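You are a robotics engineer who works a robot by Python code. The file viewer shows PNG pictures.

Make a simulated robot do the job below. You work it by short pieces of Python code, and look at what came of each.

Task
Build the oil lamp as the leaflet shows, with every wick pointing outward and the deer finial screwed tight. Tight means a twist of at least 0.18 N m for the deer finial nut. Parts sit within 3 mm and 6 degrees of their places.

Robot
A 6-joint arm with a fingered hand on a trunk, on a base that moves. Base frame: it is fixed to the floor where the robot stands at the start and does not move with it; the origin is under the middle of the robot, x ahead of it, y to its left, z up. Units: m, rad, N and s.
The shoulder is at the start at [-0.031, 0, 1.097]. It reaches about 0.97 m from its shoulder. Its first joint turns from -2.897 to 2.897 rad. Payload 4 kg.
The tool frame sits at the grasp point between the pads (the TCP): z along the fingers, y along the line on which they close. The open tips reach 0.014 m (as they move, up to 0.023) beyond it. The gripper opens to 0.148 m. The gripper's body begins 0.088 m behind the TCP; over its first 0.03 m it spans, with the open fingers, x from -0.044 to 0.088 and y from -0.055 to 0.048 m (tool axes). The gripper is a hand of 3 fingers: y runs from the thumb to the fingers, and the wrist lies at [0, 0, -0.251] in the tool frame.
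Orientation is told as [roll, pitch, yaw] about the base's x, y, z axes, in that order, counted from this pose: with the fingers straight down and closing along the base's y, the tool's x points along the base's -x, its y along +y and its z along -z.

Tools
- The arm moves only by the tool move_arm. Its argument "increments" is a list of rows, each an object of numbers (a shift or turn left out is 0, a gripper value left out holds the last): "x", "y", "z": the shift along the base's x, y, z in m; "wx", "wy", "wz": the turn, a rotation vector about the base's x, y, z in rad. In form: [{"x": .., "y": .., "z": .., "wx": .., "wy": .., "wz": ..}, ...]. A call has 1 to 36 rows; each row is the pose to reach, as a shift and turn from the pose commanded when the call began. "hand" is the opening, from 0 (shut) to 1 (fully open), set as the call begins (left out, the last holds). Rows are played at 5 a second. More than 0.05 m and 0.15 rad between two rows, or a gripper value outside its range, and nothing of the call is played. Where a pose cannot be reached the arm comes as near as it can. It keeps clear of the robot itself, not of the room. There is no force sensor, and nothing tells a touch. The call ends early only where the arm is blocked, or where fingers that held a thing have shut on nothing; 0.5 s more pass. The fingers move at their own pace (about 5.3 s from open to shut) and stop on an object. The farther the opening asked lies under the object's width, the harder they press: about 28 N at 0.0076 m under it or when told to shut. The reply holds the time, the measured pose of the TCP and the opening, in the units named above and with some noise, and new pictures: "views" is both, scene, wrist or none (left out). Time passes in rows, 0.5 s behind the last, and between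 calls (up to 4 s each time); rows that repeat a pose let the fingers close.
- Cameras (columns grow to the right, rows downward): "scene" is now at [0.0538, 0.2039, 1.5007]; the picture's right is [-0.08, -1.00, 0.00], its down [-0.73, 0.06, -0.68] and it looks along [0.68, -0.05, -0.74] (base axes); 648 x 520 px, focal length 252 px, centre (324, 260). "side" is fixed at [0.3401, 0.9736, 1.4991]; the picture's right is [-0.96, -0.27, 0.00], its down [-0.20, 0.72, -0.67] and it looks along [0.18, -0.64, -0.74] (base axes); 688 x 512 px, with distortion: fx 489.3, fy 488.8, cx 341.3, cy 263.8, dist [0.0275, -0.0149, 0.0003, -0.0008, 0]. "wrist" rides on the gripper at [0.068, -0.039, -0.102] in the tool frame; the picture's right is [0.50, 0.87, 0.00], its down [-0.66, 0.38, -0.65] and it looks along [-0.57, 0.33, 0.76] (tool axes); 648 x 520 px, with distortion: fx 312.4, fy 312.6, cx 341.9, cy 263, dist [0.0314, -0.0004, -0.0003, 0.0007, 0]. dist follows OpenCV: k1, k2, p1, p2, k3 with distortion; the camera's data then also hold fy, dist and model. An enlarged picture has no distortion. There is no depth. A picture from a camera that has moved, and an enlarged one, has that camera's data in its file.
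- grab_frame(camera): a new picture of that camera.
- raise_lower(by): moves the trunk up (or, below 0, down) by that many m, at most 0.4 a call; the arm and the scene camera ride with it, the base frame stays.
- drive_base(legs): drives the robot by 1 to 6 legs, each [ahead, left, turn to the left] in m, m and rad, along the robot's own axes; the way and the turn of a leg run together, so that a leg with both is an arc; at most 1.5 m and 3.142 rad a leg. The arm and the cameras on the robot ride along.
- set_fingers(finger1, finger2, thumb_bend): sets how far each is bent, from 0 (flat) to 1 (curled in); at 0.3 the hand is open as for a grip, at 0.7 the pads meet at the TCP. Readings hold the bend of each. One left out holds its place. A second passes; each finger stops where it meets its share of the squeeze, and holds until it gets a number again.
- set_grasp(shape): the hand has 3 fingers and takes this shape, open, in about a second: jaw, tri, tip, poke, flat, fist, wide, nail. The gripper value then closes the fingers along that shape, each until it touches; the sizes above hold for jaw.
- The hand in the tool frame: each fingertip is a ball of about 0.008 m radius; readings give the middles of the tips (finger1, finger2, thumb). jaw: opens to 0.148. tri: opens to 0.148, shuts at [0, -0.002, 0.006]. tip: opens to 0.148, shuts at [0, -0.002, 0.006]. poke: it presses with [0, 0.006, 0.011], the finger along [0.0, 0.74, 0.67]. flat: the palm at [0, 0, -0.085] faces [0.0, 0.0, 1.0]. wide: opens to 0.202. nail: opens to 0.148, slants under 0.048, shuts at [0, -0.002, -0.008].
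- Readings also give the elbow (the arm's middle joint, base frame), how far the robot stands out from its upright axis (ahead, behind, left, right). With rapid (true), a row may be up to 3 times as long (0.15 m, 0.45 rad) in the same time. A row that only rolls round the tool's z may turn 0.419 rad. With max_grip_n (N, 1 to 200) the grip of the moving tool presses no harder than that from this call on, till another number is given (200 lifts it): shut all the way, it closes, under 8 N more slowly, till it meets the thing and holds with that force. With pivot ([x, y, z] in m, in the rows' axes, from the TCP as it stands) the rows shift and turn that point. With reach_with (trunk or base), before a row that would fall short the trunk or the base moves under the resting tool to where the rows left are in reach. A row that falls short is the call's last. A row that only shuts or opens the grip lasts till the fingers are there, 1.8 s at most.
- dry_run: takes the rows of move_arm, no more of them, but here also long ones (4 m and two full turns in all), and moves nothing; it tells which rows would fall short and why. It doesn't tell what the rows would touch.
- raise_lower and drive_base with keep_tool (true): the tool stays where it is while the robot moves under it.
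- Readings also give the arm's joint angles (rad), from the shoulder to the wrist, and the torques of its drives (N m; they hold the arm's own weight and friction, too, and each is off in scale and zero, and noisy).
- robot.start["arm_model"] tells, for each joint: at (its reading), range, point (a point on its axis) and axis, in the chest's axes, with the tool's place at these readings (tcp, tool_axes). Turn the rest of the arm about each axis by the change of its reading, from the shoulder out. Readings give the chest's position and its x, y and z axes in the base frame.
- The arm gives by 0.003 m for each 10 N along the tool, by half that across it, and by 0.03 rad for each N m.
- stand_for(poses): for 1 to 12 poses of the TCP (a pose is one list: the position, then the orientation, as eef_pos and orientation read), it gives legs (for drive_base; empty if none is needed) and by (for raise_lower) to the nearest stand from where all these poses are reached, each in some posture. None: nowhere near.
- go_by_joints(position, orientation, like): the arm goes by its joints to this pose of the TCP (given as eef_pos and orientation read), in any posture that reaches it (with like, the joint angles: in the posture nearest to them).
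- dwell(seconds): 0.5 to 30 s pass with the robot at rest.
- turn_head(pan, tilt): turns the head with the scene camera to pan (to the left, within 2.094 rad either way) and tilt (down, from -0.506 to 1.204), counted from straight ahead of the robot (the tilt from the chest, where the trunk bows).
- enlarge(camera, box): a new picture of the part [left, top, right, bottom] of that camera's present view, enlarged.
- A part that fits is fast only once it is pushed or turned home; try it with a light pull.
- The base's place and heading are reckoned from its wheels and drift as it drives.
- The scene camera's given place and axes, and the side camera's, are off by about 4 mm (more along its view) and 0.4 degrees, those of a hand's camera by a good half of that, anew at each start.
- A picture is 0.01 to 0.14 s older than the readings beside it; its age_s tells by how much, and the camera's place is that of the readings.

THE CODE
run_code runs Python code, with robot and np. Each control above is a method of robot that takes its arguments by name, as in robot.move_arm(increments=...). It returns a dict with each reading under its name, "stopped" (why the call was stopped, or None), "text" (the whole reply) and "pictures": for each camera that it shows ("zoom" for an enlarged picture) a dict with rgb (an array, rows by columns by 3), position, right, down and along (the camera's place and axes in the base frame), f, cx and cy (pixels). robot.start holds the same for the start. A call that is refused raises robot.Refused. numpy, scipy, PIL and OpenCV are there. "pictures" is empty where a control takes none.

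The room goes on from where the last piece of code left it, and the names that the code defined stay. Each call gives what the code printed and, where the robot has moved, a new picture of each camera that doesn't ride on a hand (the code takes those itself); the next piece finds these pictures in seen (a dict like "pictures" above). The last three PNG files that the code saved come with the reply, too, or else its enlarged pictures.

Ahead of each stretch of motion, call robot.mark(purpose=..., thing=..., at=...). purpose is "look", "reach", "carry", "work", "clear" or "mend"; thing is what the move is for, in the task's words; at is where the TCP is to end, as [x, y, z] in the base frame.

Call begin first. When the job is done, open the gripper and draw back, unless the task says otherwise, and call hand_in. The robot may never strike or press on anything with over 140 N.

Request:
begin()

```text
The code runs in /workdir/runs/start0.
time_s: 0.0
eef_pos: [0.3442, -0.0229, 0.9783]
orientation: [0.0, 0.0, -0.001]
gripper_width: 0.148
shape: jaw
bend: [0.3, 0.3, 0.3]
fingertips: [[0.071, 0.0411, 0.0059], [-0.0706, 0.0404, 0.0054], [-0.0005, -0.0818, 0.0066]]
joint angles: [0.068, 0.047, 0.0, 2.187, 0.016, 0.752, -1.649]
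joint torques: [0.66, -10.11, -0.29, -4.67, -0.06, -0.05, 0.04]
elbow: [0.0836, -0.0063, 1.4545]
trunk travel left (down, up): [-0.249, 0.068]
robot x, y, heading: [-0.0086, -0.0041, 0.003]
stands out: [0.427, 0.293, 0.341, 0.26]
chest position: [-0.0605, -0.0004, 1.1018]
chest axes: [[0.988, 0.0, -0.1547], [0.0, 1.0, 0.0], [0.1547, 0.0, 0.988]]
head pan, tilt: [-0.077, 0.827]
at 0 s; pictures: scene, side
```

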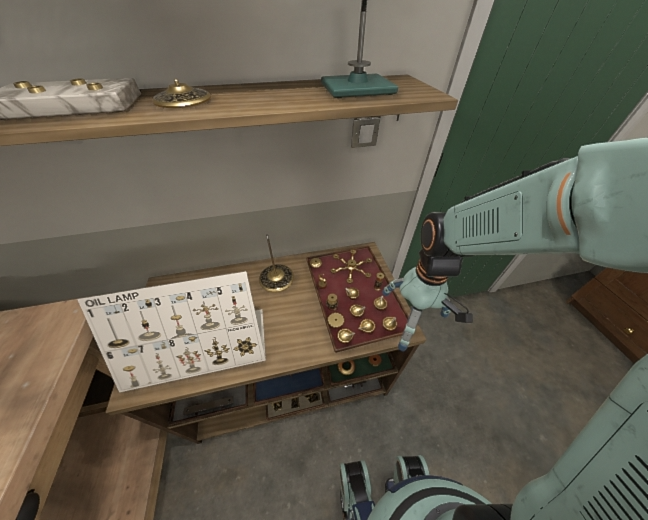

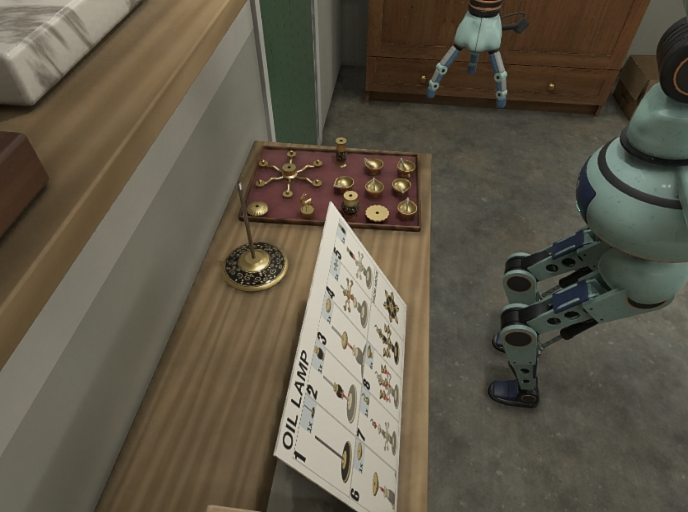

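```python
from PIL import Image
import json
def save(p,name):
    Image.fromarray(np.asarray(p['rgb']).astype(np.uint8)).save(name)
print(robot.start.keys())
print(robot.start['arm_model'])
for k,v in robot.start['pictures'].items():
    print(k,{a:b for a,b in v.items() if a!='rgb'})
r=robot.enlarge(camera='scene',box=[70,260,280,400]); save(r['pictures']['zoom'],'a.png'); print(r['text'], r['pictures']['zoom']['rgb'].shape)
r=robot.enlarge(camera='scene',box=[295,235,425,360]); save(r['pictures']['zoom'],'b.png')
r=robot.enlarge(camera='side',box=[220,120,440,300]); save(r['pictures']['zoom'],'c.png')
```

```text
dict_keys(['stopped', 'text', 'time_s', 'eef_pos', 'orientation', 'gripper_width', 'shape', 'bend', 'fingertips', 'joint angles', 'joint torques', 'elbow', 'trunk travel left (down, up)', 'robot x, y, heading', 'stands out', 'chest position', 'chest axes', 'head pan, tilt', 'pictures', 'arm_model'])
{'at': [0.06824, 0.04782, 0.0, 2.18707, 0.01553, 0.75189, -1.64951], 'range': [[-2.86234, 2.86234], [-1.46608, 2.05949], [0.0, 0.0], [0.03491, 2.56563], [-2.86234, 2.86234], [-2.00713, 2.00713], [-3.00197, 3.00197]], 'point': [[0.03, 0.0, -0.1675], [0.03, 0.0, 0.0], [0.0354, -0.0004, 0.1122], [0.0858, -0.0038, 0.3722], [0.196, -0.0113, 0.3339], [0.3807, -0.024, 0.1891], [0.3915, -0.024, 0.1199]], 'axis': [[0.0, 0.0, -1.0], [0.0682, 0.9977, 0.0], [0.0, 0.0, 0.0], [0.0682, 0.9977, 0.0], [0.7857, -0.0537, -0.6163], [0.0777, 0.9969, 0.0122], [0.1547, 0.0, -0.988]], 'slides': [False, False, False, False, False, False, False], 'tcp': [0.4194, -0.024, -0.0586], 'tool_axes': [[-0.988, 0.0001, -0.1547], [0.0001, 1.0, 0.0], [0.1547, 0.0, -0.988]]}
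scene {'position': array([0.0538, 0.2039, 1.5007]), 'right': array([-0.0767, -0.9971,  0.    ]), 'down': array([-0.7337,  0.0564, -0.6771]), 'along': array([ 0.6751, -0.0519, -0.7359]), 'f': 251.5, 'cx': 324.0, 'cy': 260.0, 'age_s': 0.041}
wrist {'position': array([ 0.2774, -0.0633,  1.0822]), 'right': array([-5.004e-01,  8.658e-01,  6.000e-04]), 'down': array([0.6547, 0.378 , 0.6547]), 'along': array([ 0.5665,  0.328 , -0.756 ]), 'f': 312.4, 'cx': 341.9, 'cy': 263.0, 'fy': 312.6, 'dist': array([ 0.0314, -0.0004, -0.0003,  0.0007,  0.    ]), 'model': 'radial', 'age_s': 0.019}
side {'position': array([0.3401, 0.9736, 1.4991]), 'right': array([-0.9628, -0.2701,  0.    ]), 'down': array([-0.2011,  0.7171, -0.6674]), 'along': array([ 0.1802, -0.6426, -0.7447]), 'f': 489.3, 'cx': 341.3, 'cy': 263.8, 'fy': 488.8, 'dist': array([ 0.0275, -0.0149,  0.0003, -0.0008,  0.    ]), 'model': 'radial', 'age_s': 0.02}
3.09 times; it has an f, cx and cy of its own (520, 648, 3)
at 0 s; pictures: a.png, b.png, c.png
```

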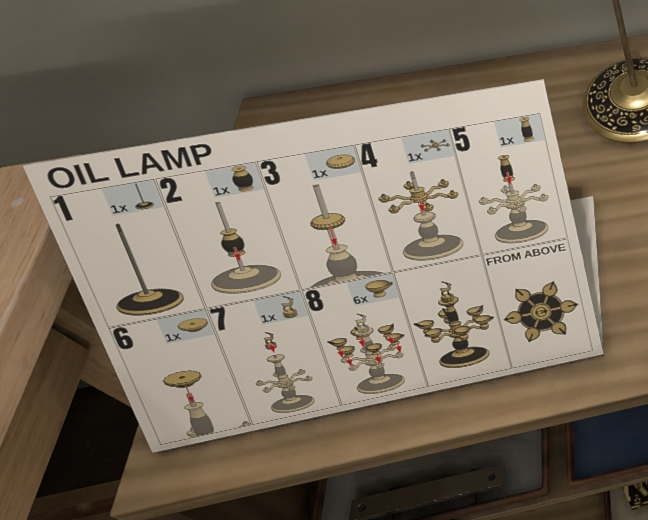

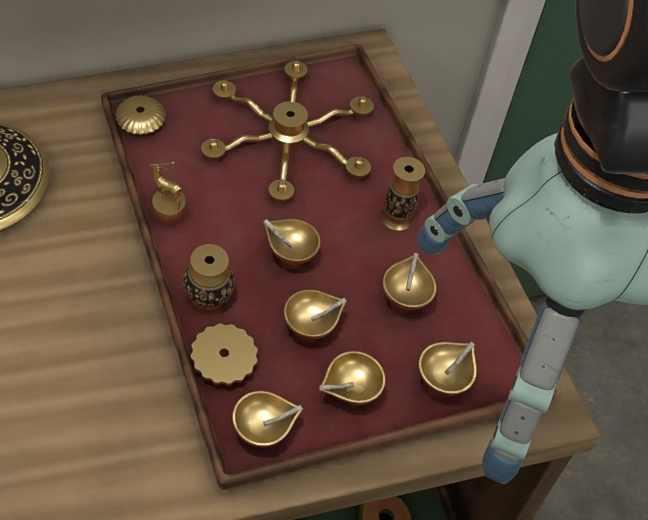

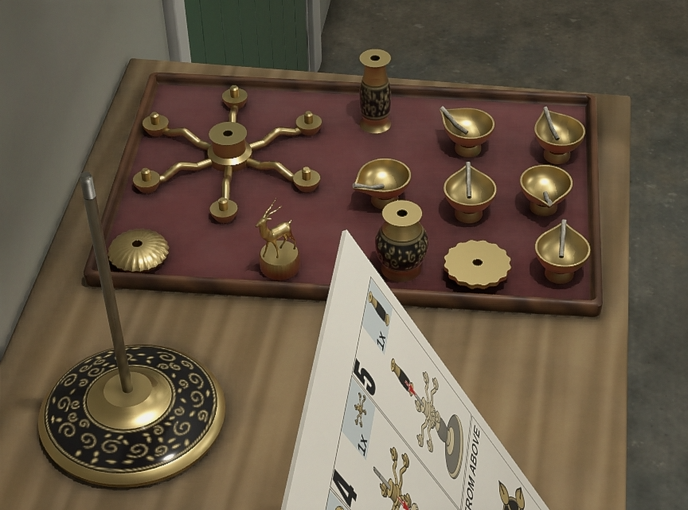

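```python
def zoom(cam,box,name=None):
    r=robot.enlarge(camera=cam,box=[float(b) for b in box]); p=r['pictures']['zoom']
    if name: save(p,name)
    return p
def big(p,name,s=2):
    im=Image.fromarray(np.asarray(p['rgb']).astype(np.uint8)); im.resize((im.width*s,im.height*s),Image.LANCZOS).save(name)
big(zoom('scene',[115,285,200,353]),'a.png')
big(zoom('scene',[180,275,265,343]),'b.png')
big(zoom('scene',[100,330,185,398]),'c.png')
```

```text
at 0 s; pictures: a.png, b.png, c.png
```

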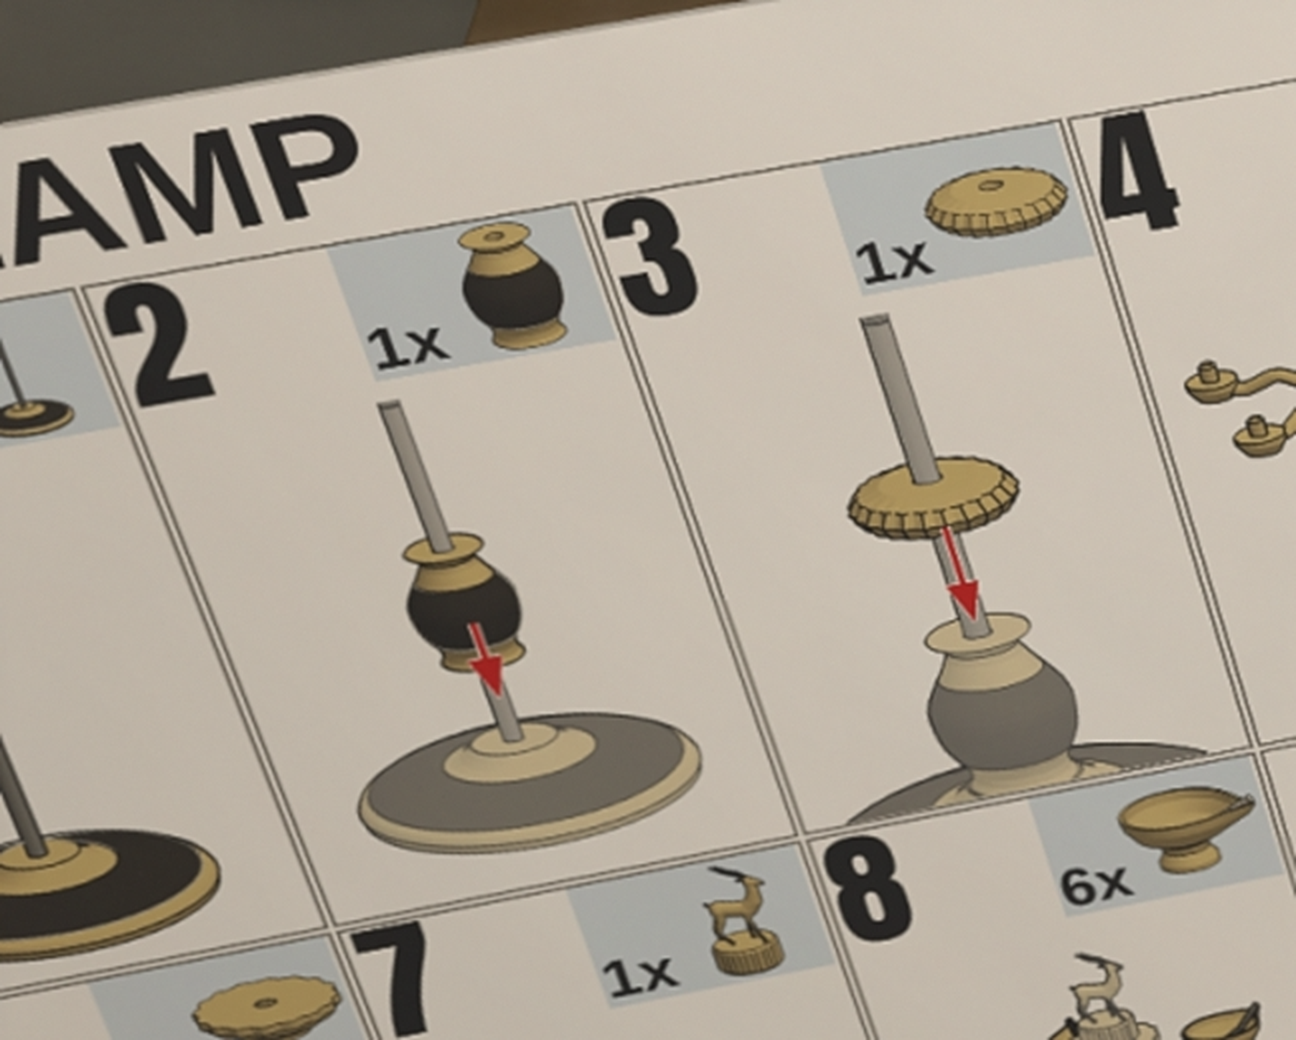

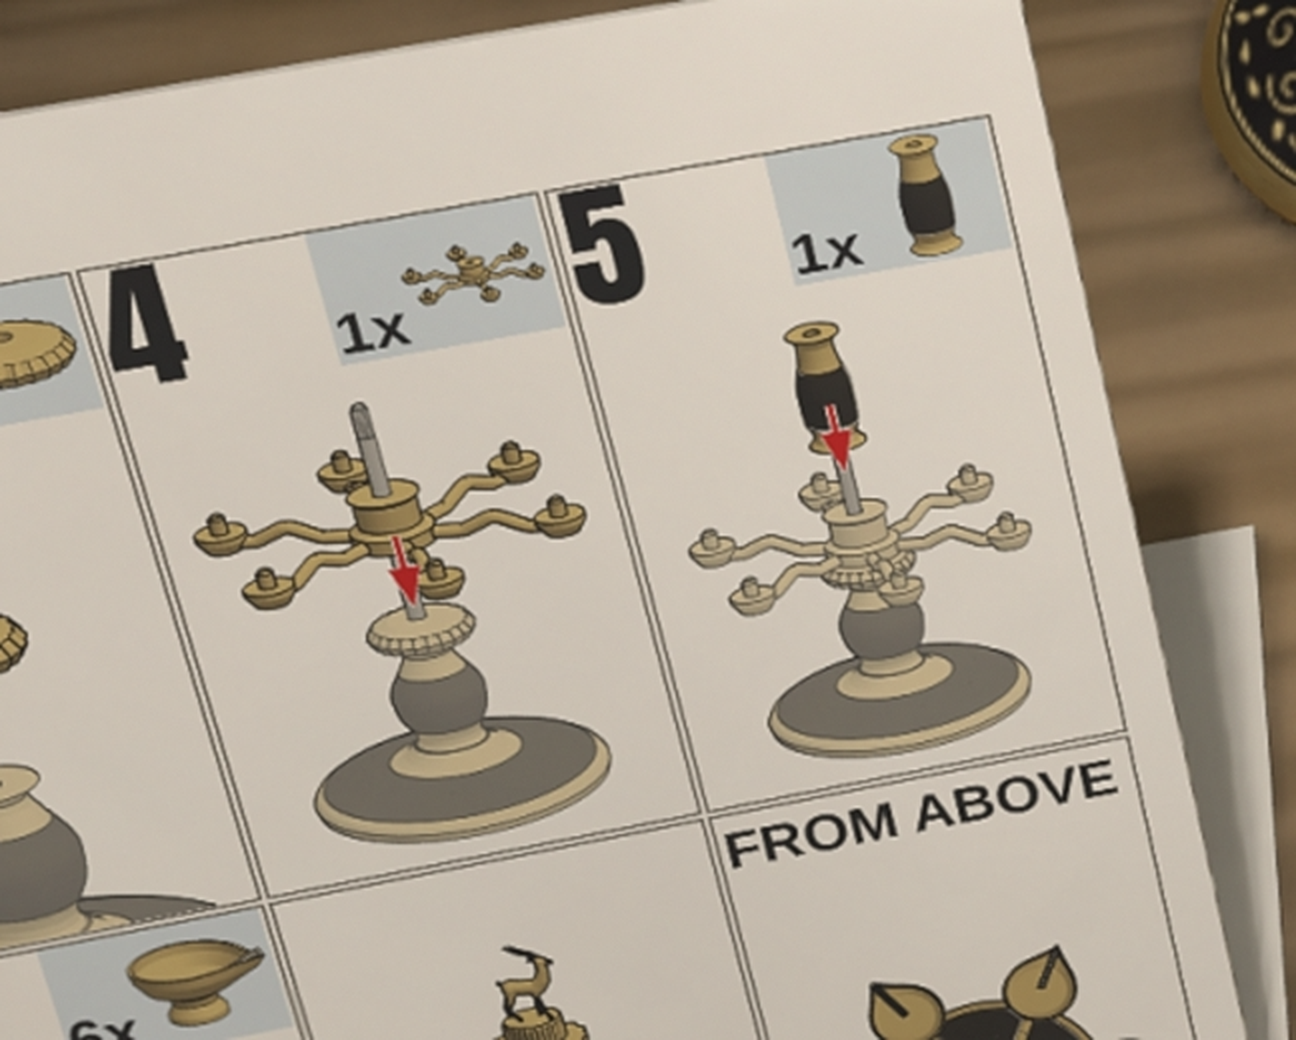

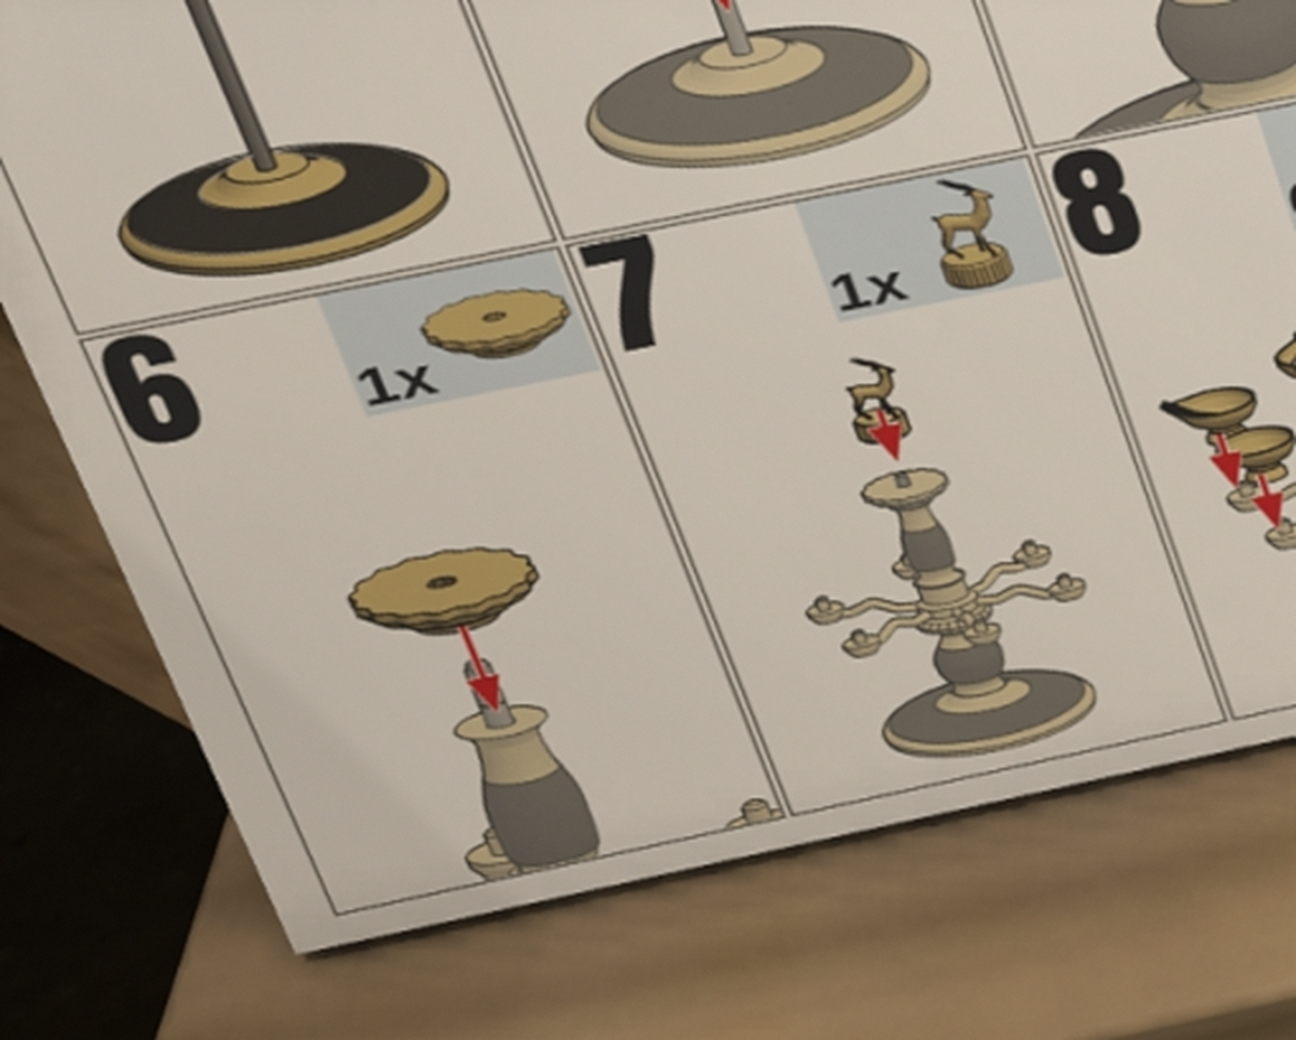

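```python
big(zoom('scene',[170,320,268,390]),'a.png')
big(zoom('side',[235,135,345,225]),'b.png')
big(zoom('side',[320,130,430,230]),'c.png')
```

```text
at 0 s; pictures: a.png, b.png, c.png
```

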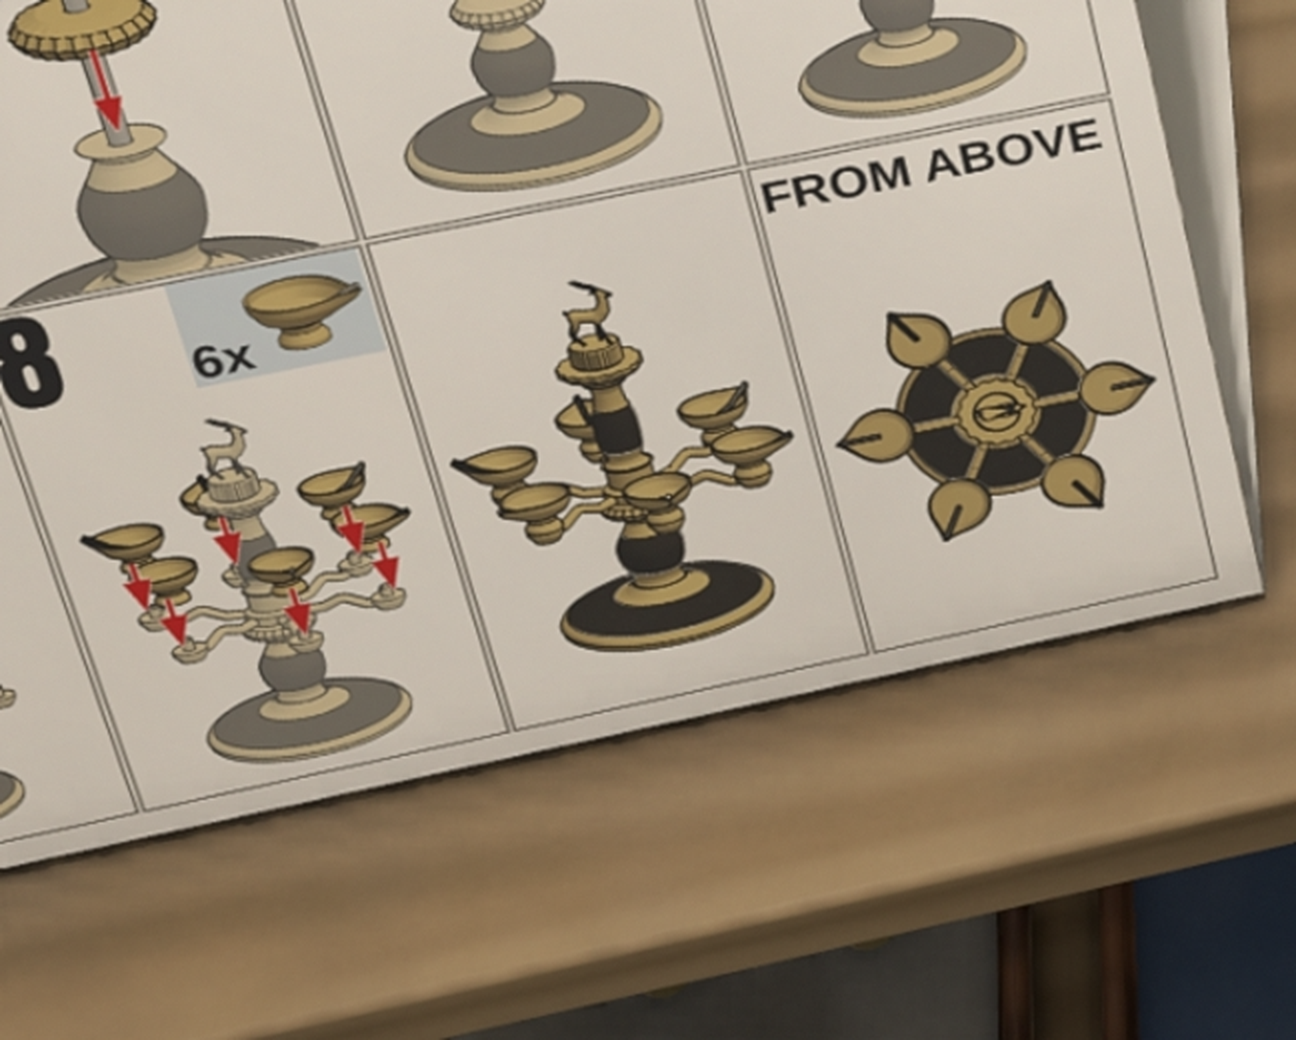

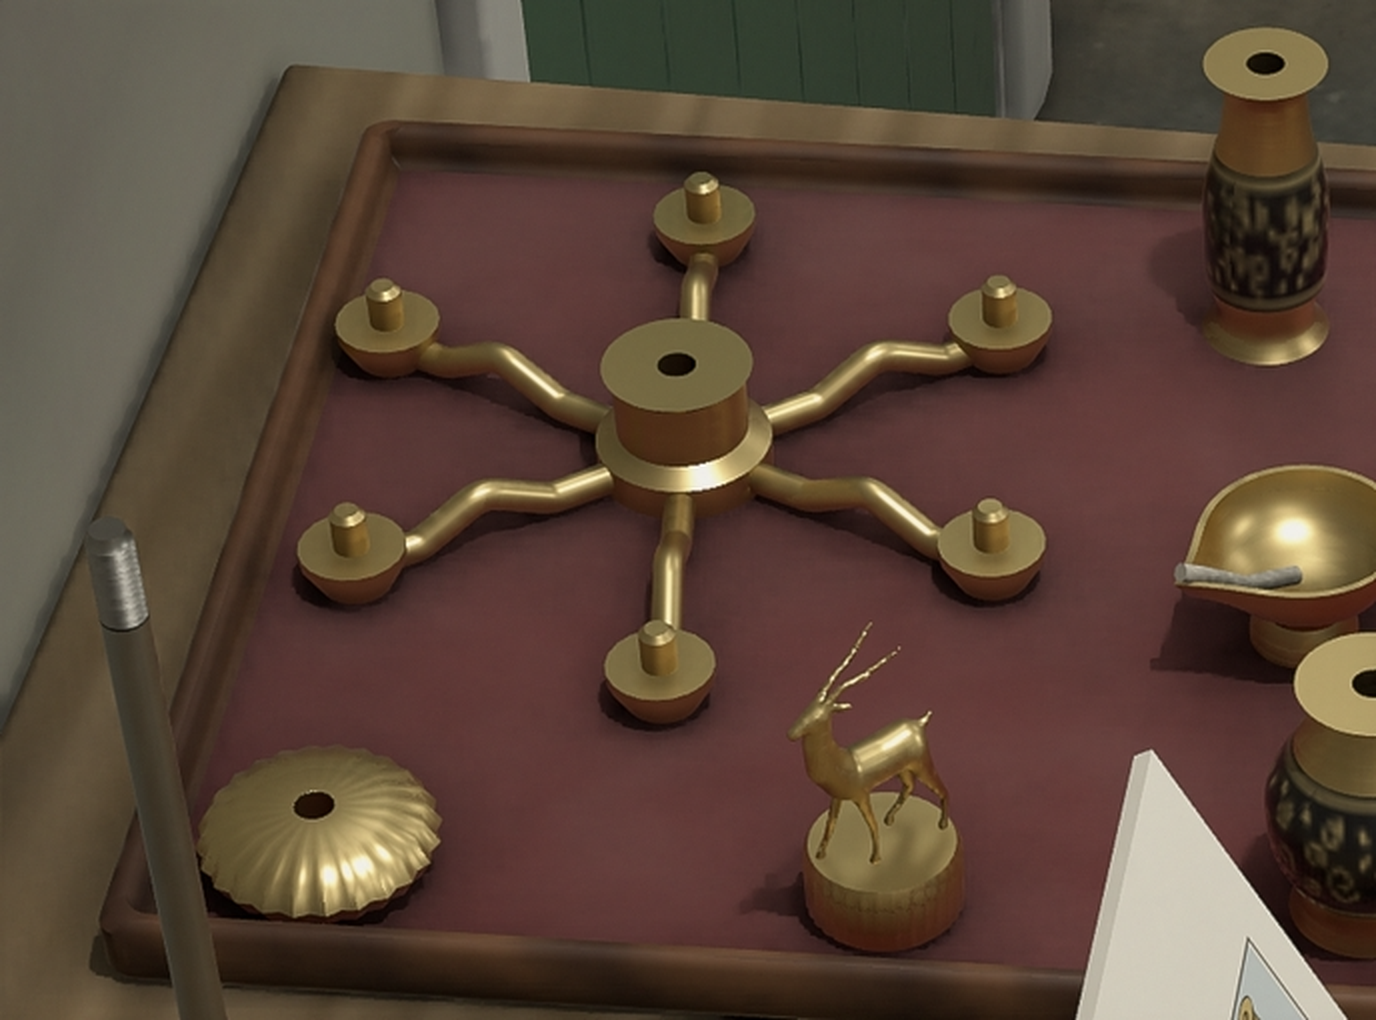

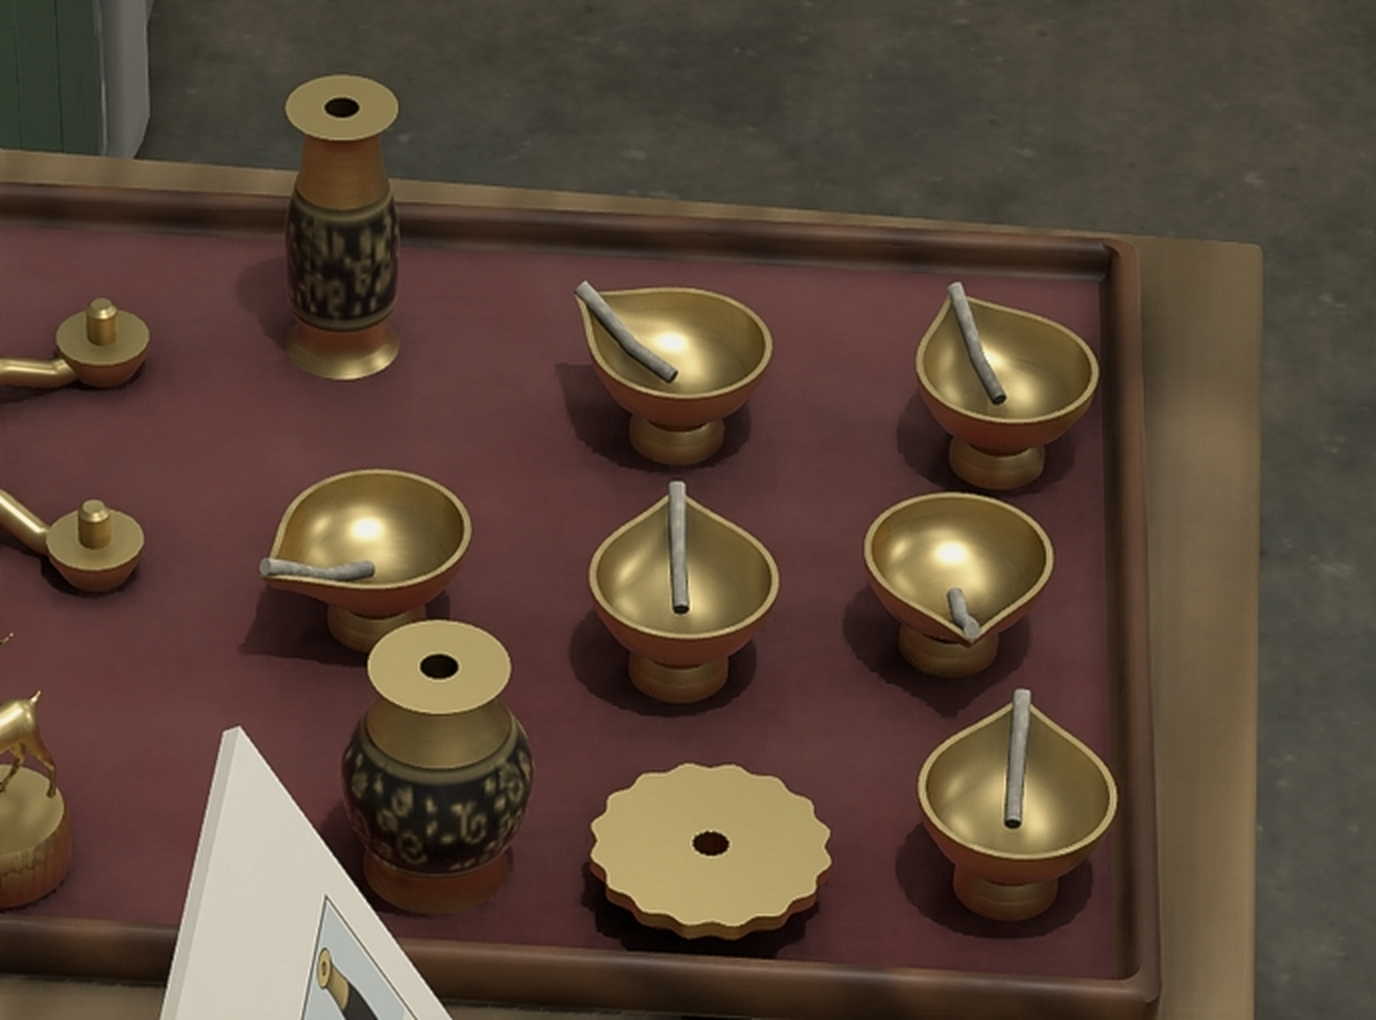

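```python
import cv2
from scipy.spatial.transform import Rotation as Rot
from scipy.optimize import least_squares
def grab(cam): 
    r=robot.grab_frame(camera=cam); return r['pictures'][cam]
def ray(p,u,v):
    f=p['f']; fy=p.get('fy',f)
    if 'dist' in p and p['dist'] is not None:
        K=np.array([[f,0,p['cx']],[0,fy,p['cy']],[0,0,1.]])
        x,y=cv2.undistortPoints(np.array([[[u,v]]],float),K,np.array(p['dist'],float))[0,0]
    else: x,y=(u-p['cx'])/f,(v-p['cy'])/fy
    d=np.array(p['along'])+x*np.array(p['right'])+y*np.array(p['down'])
    return np.array(p['position'],float), d/np.linalg.norm(d)
def proj(p,X):
    X=np.atleast_2d(X)-np.array(p['position'])
    z=X@np.array(p['along']); x=X@np.array(p['right'])/z; y=X@np.array(p['down'])/z
    if 'dist' in p and p['dist'] is not None:
        k1,k2,p1,p2,k3=p['dist']; r2=x*x+y*y; s=1+k1*r2+k2*r2**2+k3*r2**3
        x,y=x*s+2*p1*x*y+p2*(r2+2*x*x), y*s+p1*(r2+2*y*y)+2*p2*x*y
    return np.stack([p['cx']+p['f']*x,p['cy']+p.get('fy',p['f'])*y],1)
def tri(rays):
    A=np.zeros((3,3));b=np.zeros(3)
    for o,d in rays:
        M=np.eye(3)-np.outer(d,d);A+=M;b+=M@o
    X=np.linalg.solve(A,b)
    return X,[np.linalg.norm(np.cross(X-o,d)) for o,d in rays]
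def onz(p,u,v,z):
    o,d=ray(p,u,v); return o+d*(z-o[2])/d[2]
np.set_printoptions(precision=4,suppress=True,linewidth=160)
r=robot.grab_frame(camera='wrist'); print(r.keys(), r['text'])
w0=r['pictures']['wrist']; big(w0,'a.png')
z1=zoom('scene',[300,240,408,326]); big(z1,'b.png'); print({a:b for a,b in z1.items() if a!='rgb'})
z2=zoom('scene',[222,220,330,306]); big(z2,'c.png')
```

```text
dict_keys(['stopped', 'text', 'taken', 'pictures']) taken
{'position': array([0.0538, 0.2039, 1.5007]), 'right': array([-0.0767, -0.9971,  0.    ]), 'down': array([-0.7337,  0.0564, -0.6771]), 'along': array([ 0.6751, -0.0519, -0.7359]), 'f': 1508.8, 'cx': 144.0, 'cy': 122.0, 'age_s': 0.041}
at 0 s; pictures: a.png, b.png, c.png
```

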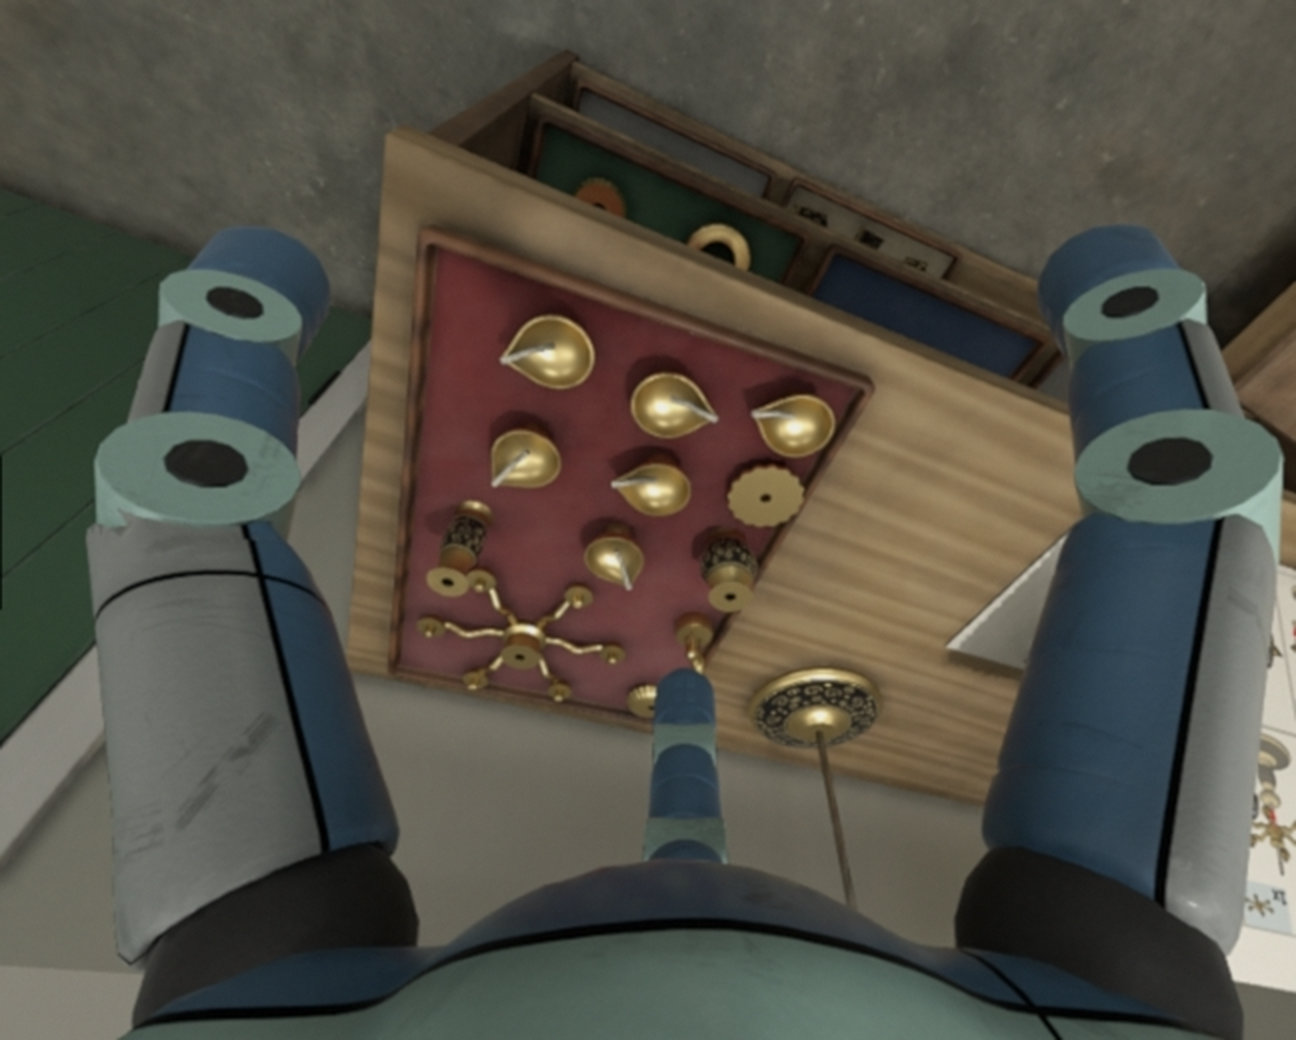

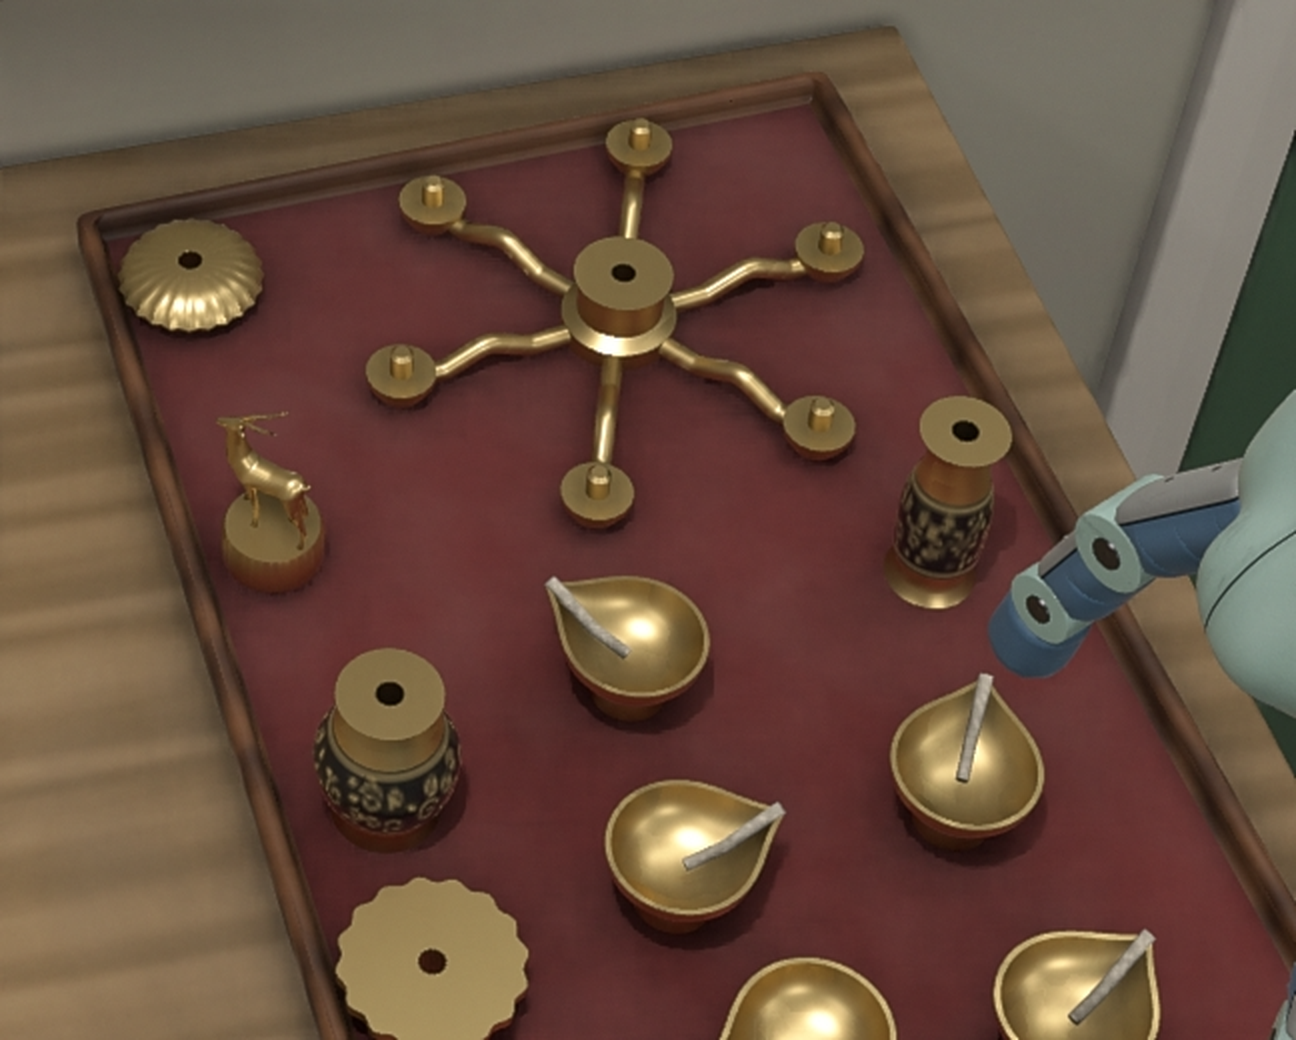

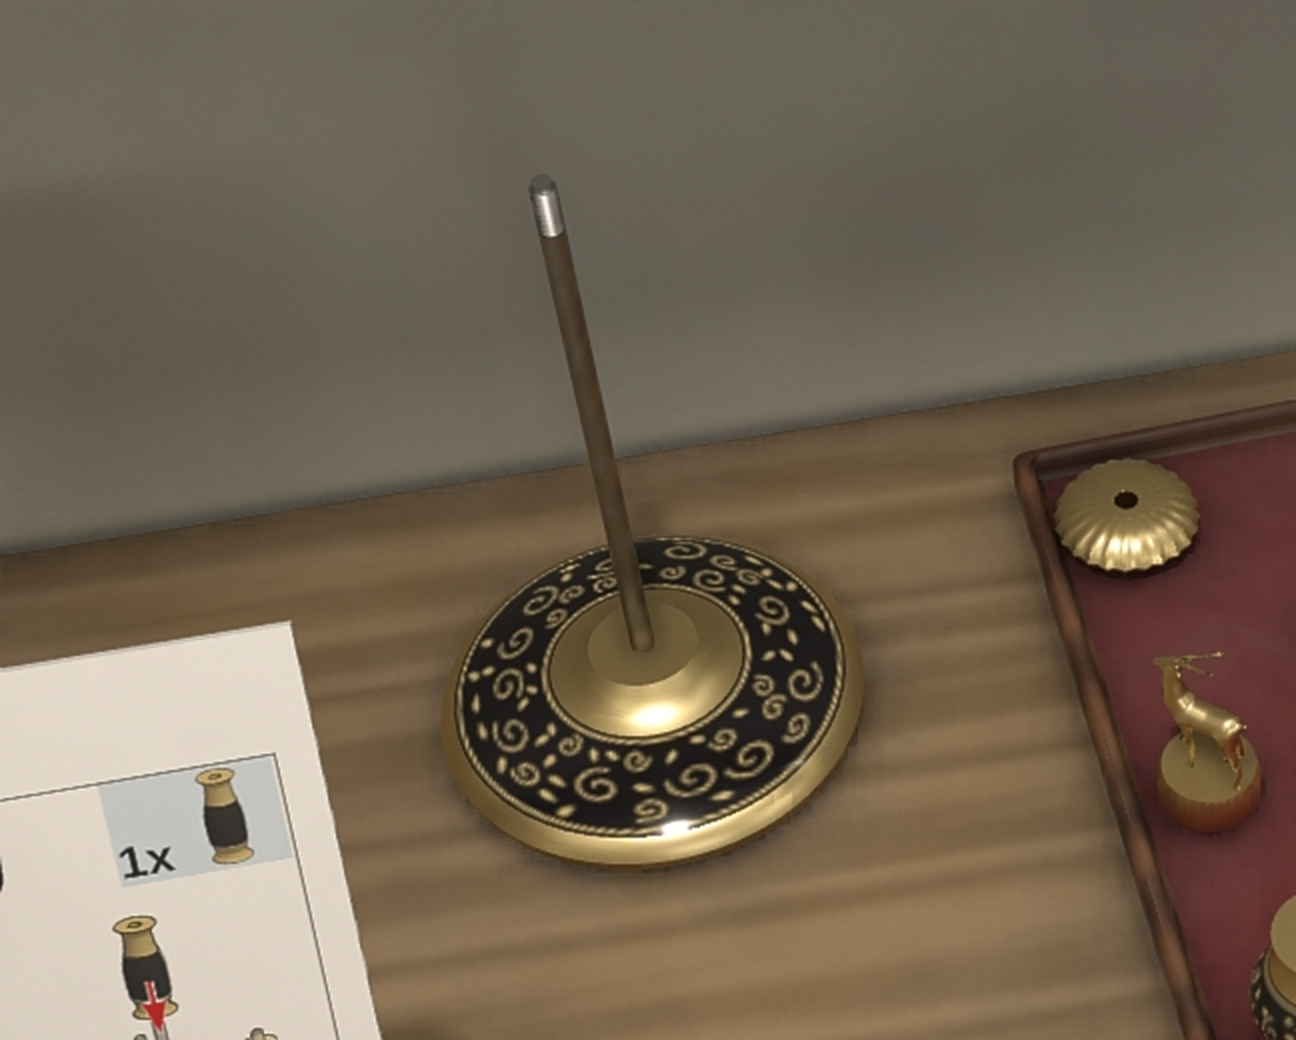

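```python
s1=zoom('side',[235,135,345,225]); s2=zoom('side',[320,130,430,230])
s3=zoom('side',[200,175,320,295]); big(s3,'a.png')
wz1=zoom('wrist',[200,240,380,380]); big(wz1,'b.png')
wz2=zoom('wrist',[240,150,430,310]); big(wz2,'c.png')
def R2(p,u,v): return ray(p,u/2,v/2)
F={
'disc':[(z1,189.5,260),(s1,314,804)],
'hub':[(z1,623,272.5),(s1,677,364)],
'slim':[(z1,965.5,431),(s1,1265.5,63)],
'fat':[(z1,390,693),(s2,439.5,666)],
'plate':[(z1,432,961),(s2,710.5,843)],
'rodtop':[(z2,542,184),(s1,108,530)],
'p1':[(z1,641,127),(s1,383,288)],
'p2':[(z1,833,230),(s1,702,181)],
'p3':[(z1,822,404),(s1,999,285)],
'p4':[(z1,599,472),(s1,989,508)],
'p5':[(z1,401,353),(s1,656,630)],
'p6':[(z1,433,183),(s1,346,512)],
}
for k,v in F.items():
    print(k,*tri([R2(*a) for a in v]))
```

```text
disc [0.7673 0.1829 0.7225] [np.float64(0.003491864009627848), np.float64(0.0034918640096277685)]
hub [0.7387 0.0354 0.7349] [np.float64(0.0033340498555010137), np.float64(0.0033340498555012024)]
slim [ 0.6257 -0.0502  0.7791] [np.float64(0.003102134472380145), np.float64(0.003102134472380206)]
fat [0.551  0.1353 0.767 ] [np.float64(0.002700815612831416), np.float64(0.0027008156128314298)]
plate [0.4877 0.1284 0.7232] [np.float64(0.002667791108619256), np.float64(0.002667791108619192)]
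rodtop [0.7075 0.346  0.9338] [np.float64(0.003154305969427521), np.float64(0.0031543059694274928)]
p1 [0.8179 0.0158 0.7254] [np.float64(0.003920830700182382), np.float64(0.003920830700182309)]
p2 [ 0.7613 -0.0433  0.7258] [np.float64(0.0035751163658264483), np.float64(0.003575116365826247)]
p3 [ 0.6821 -0.0235  0.7265] [np.float64(0.0029783361033275924), np.float64(0.002978336103327623)]
p4 [0.6595 0.0547 0.7263] [np.float64(0.0031252811653732174), np.float64(0.003125281165373245)]
p5 [0.7159 0.1139 0.726 ] [np.float64(0.0033697722825081107), np.float64(0.0033697722825079225)]
p6 [0.7954 0.0943 0.7255] [np.float64(0.003760577571842929), np.float64(0.003760577571842939)]
at 0 s; pictures: a.png, b.png, c.png
```

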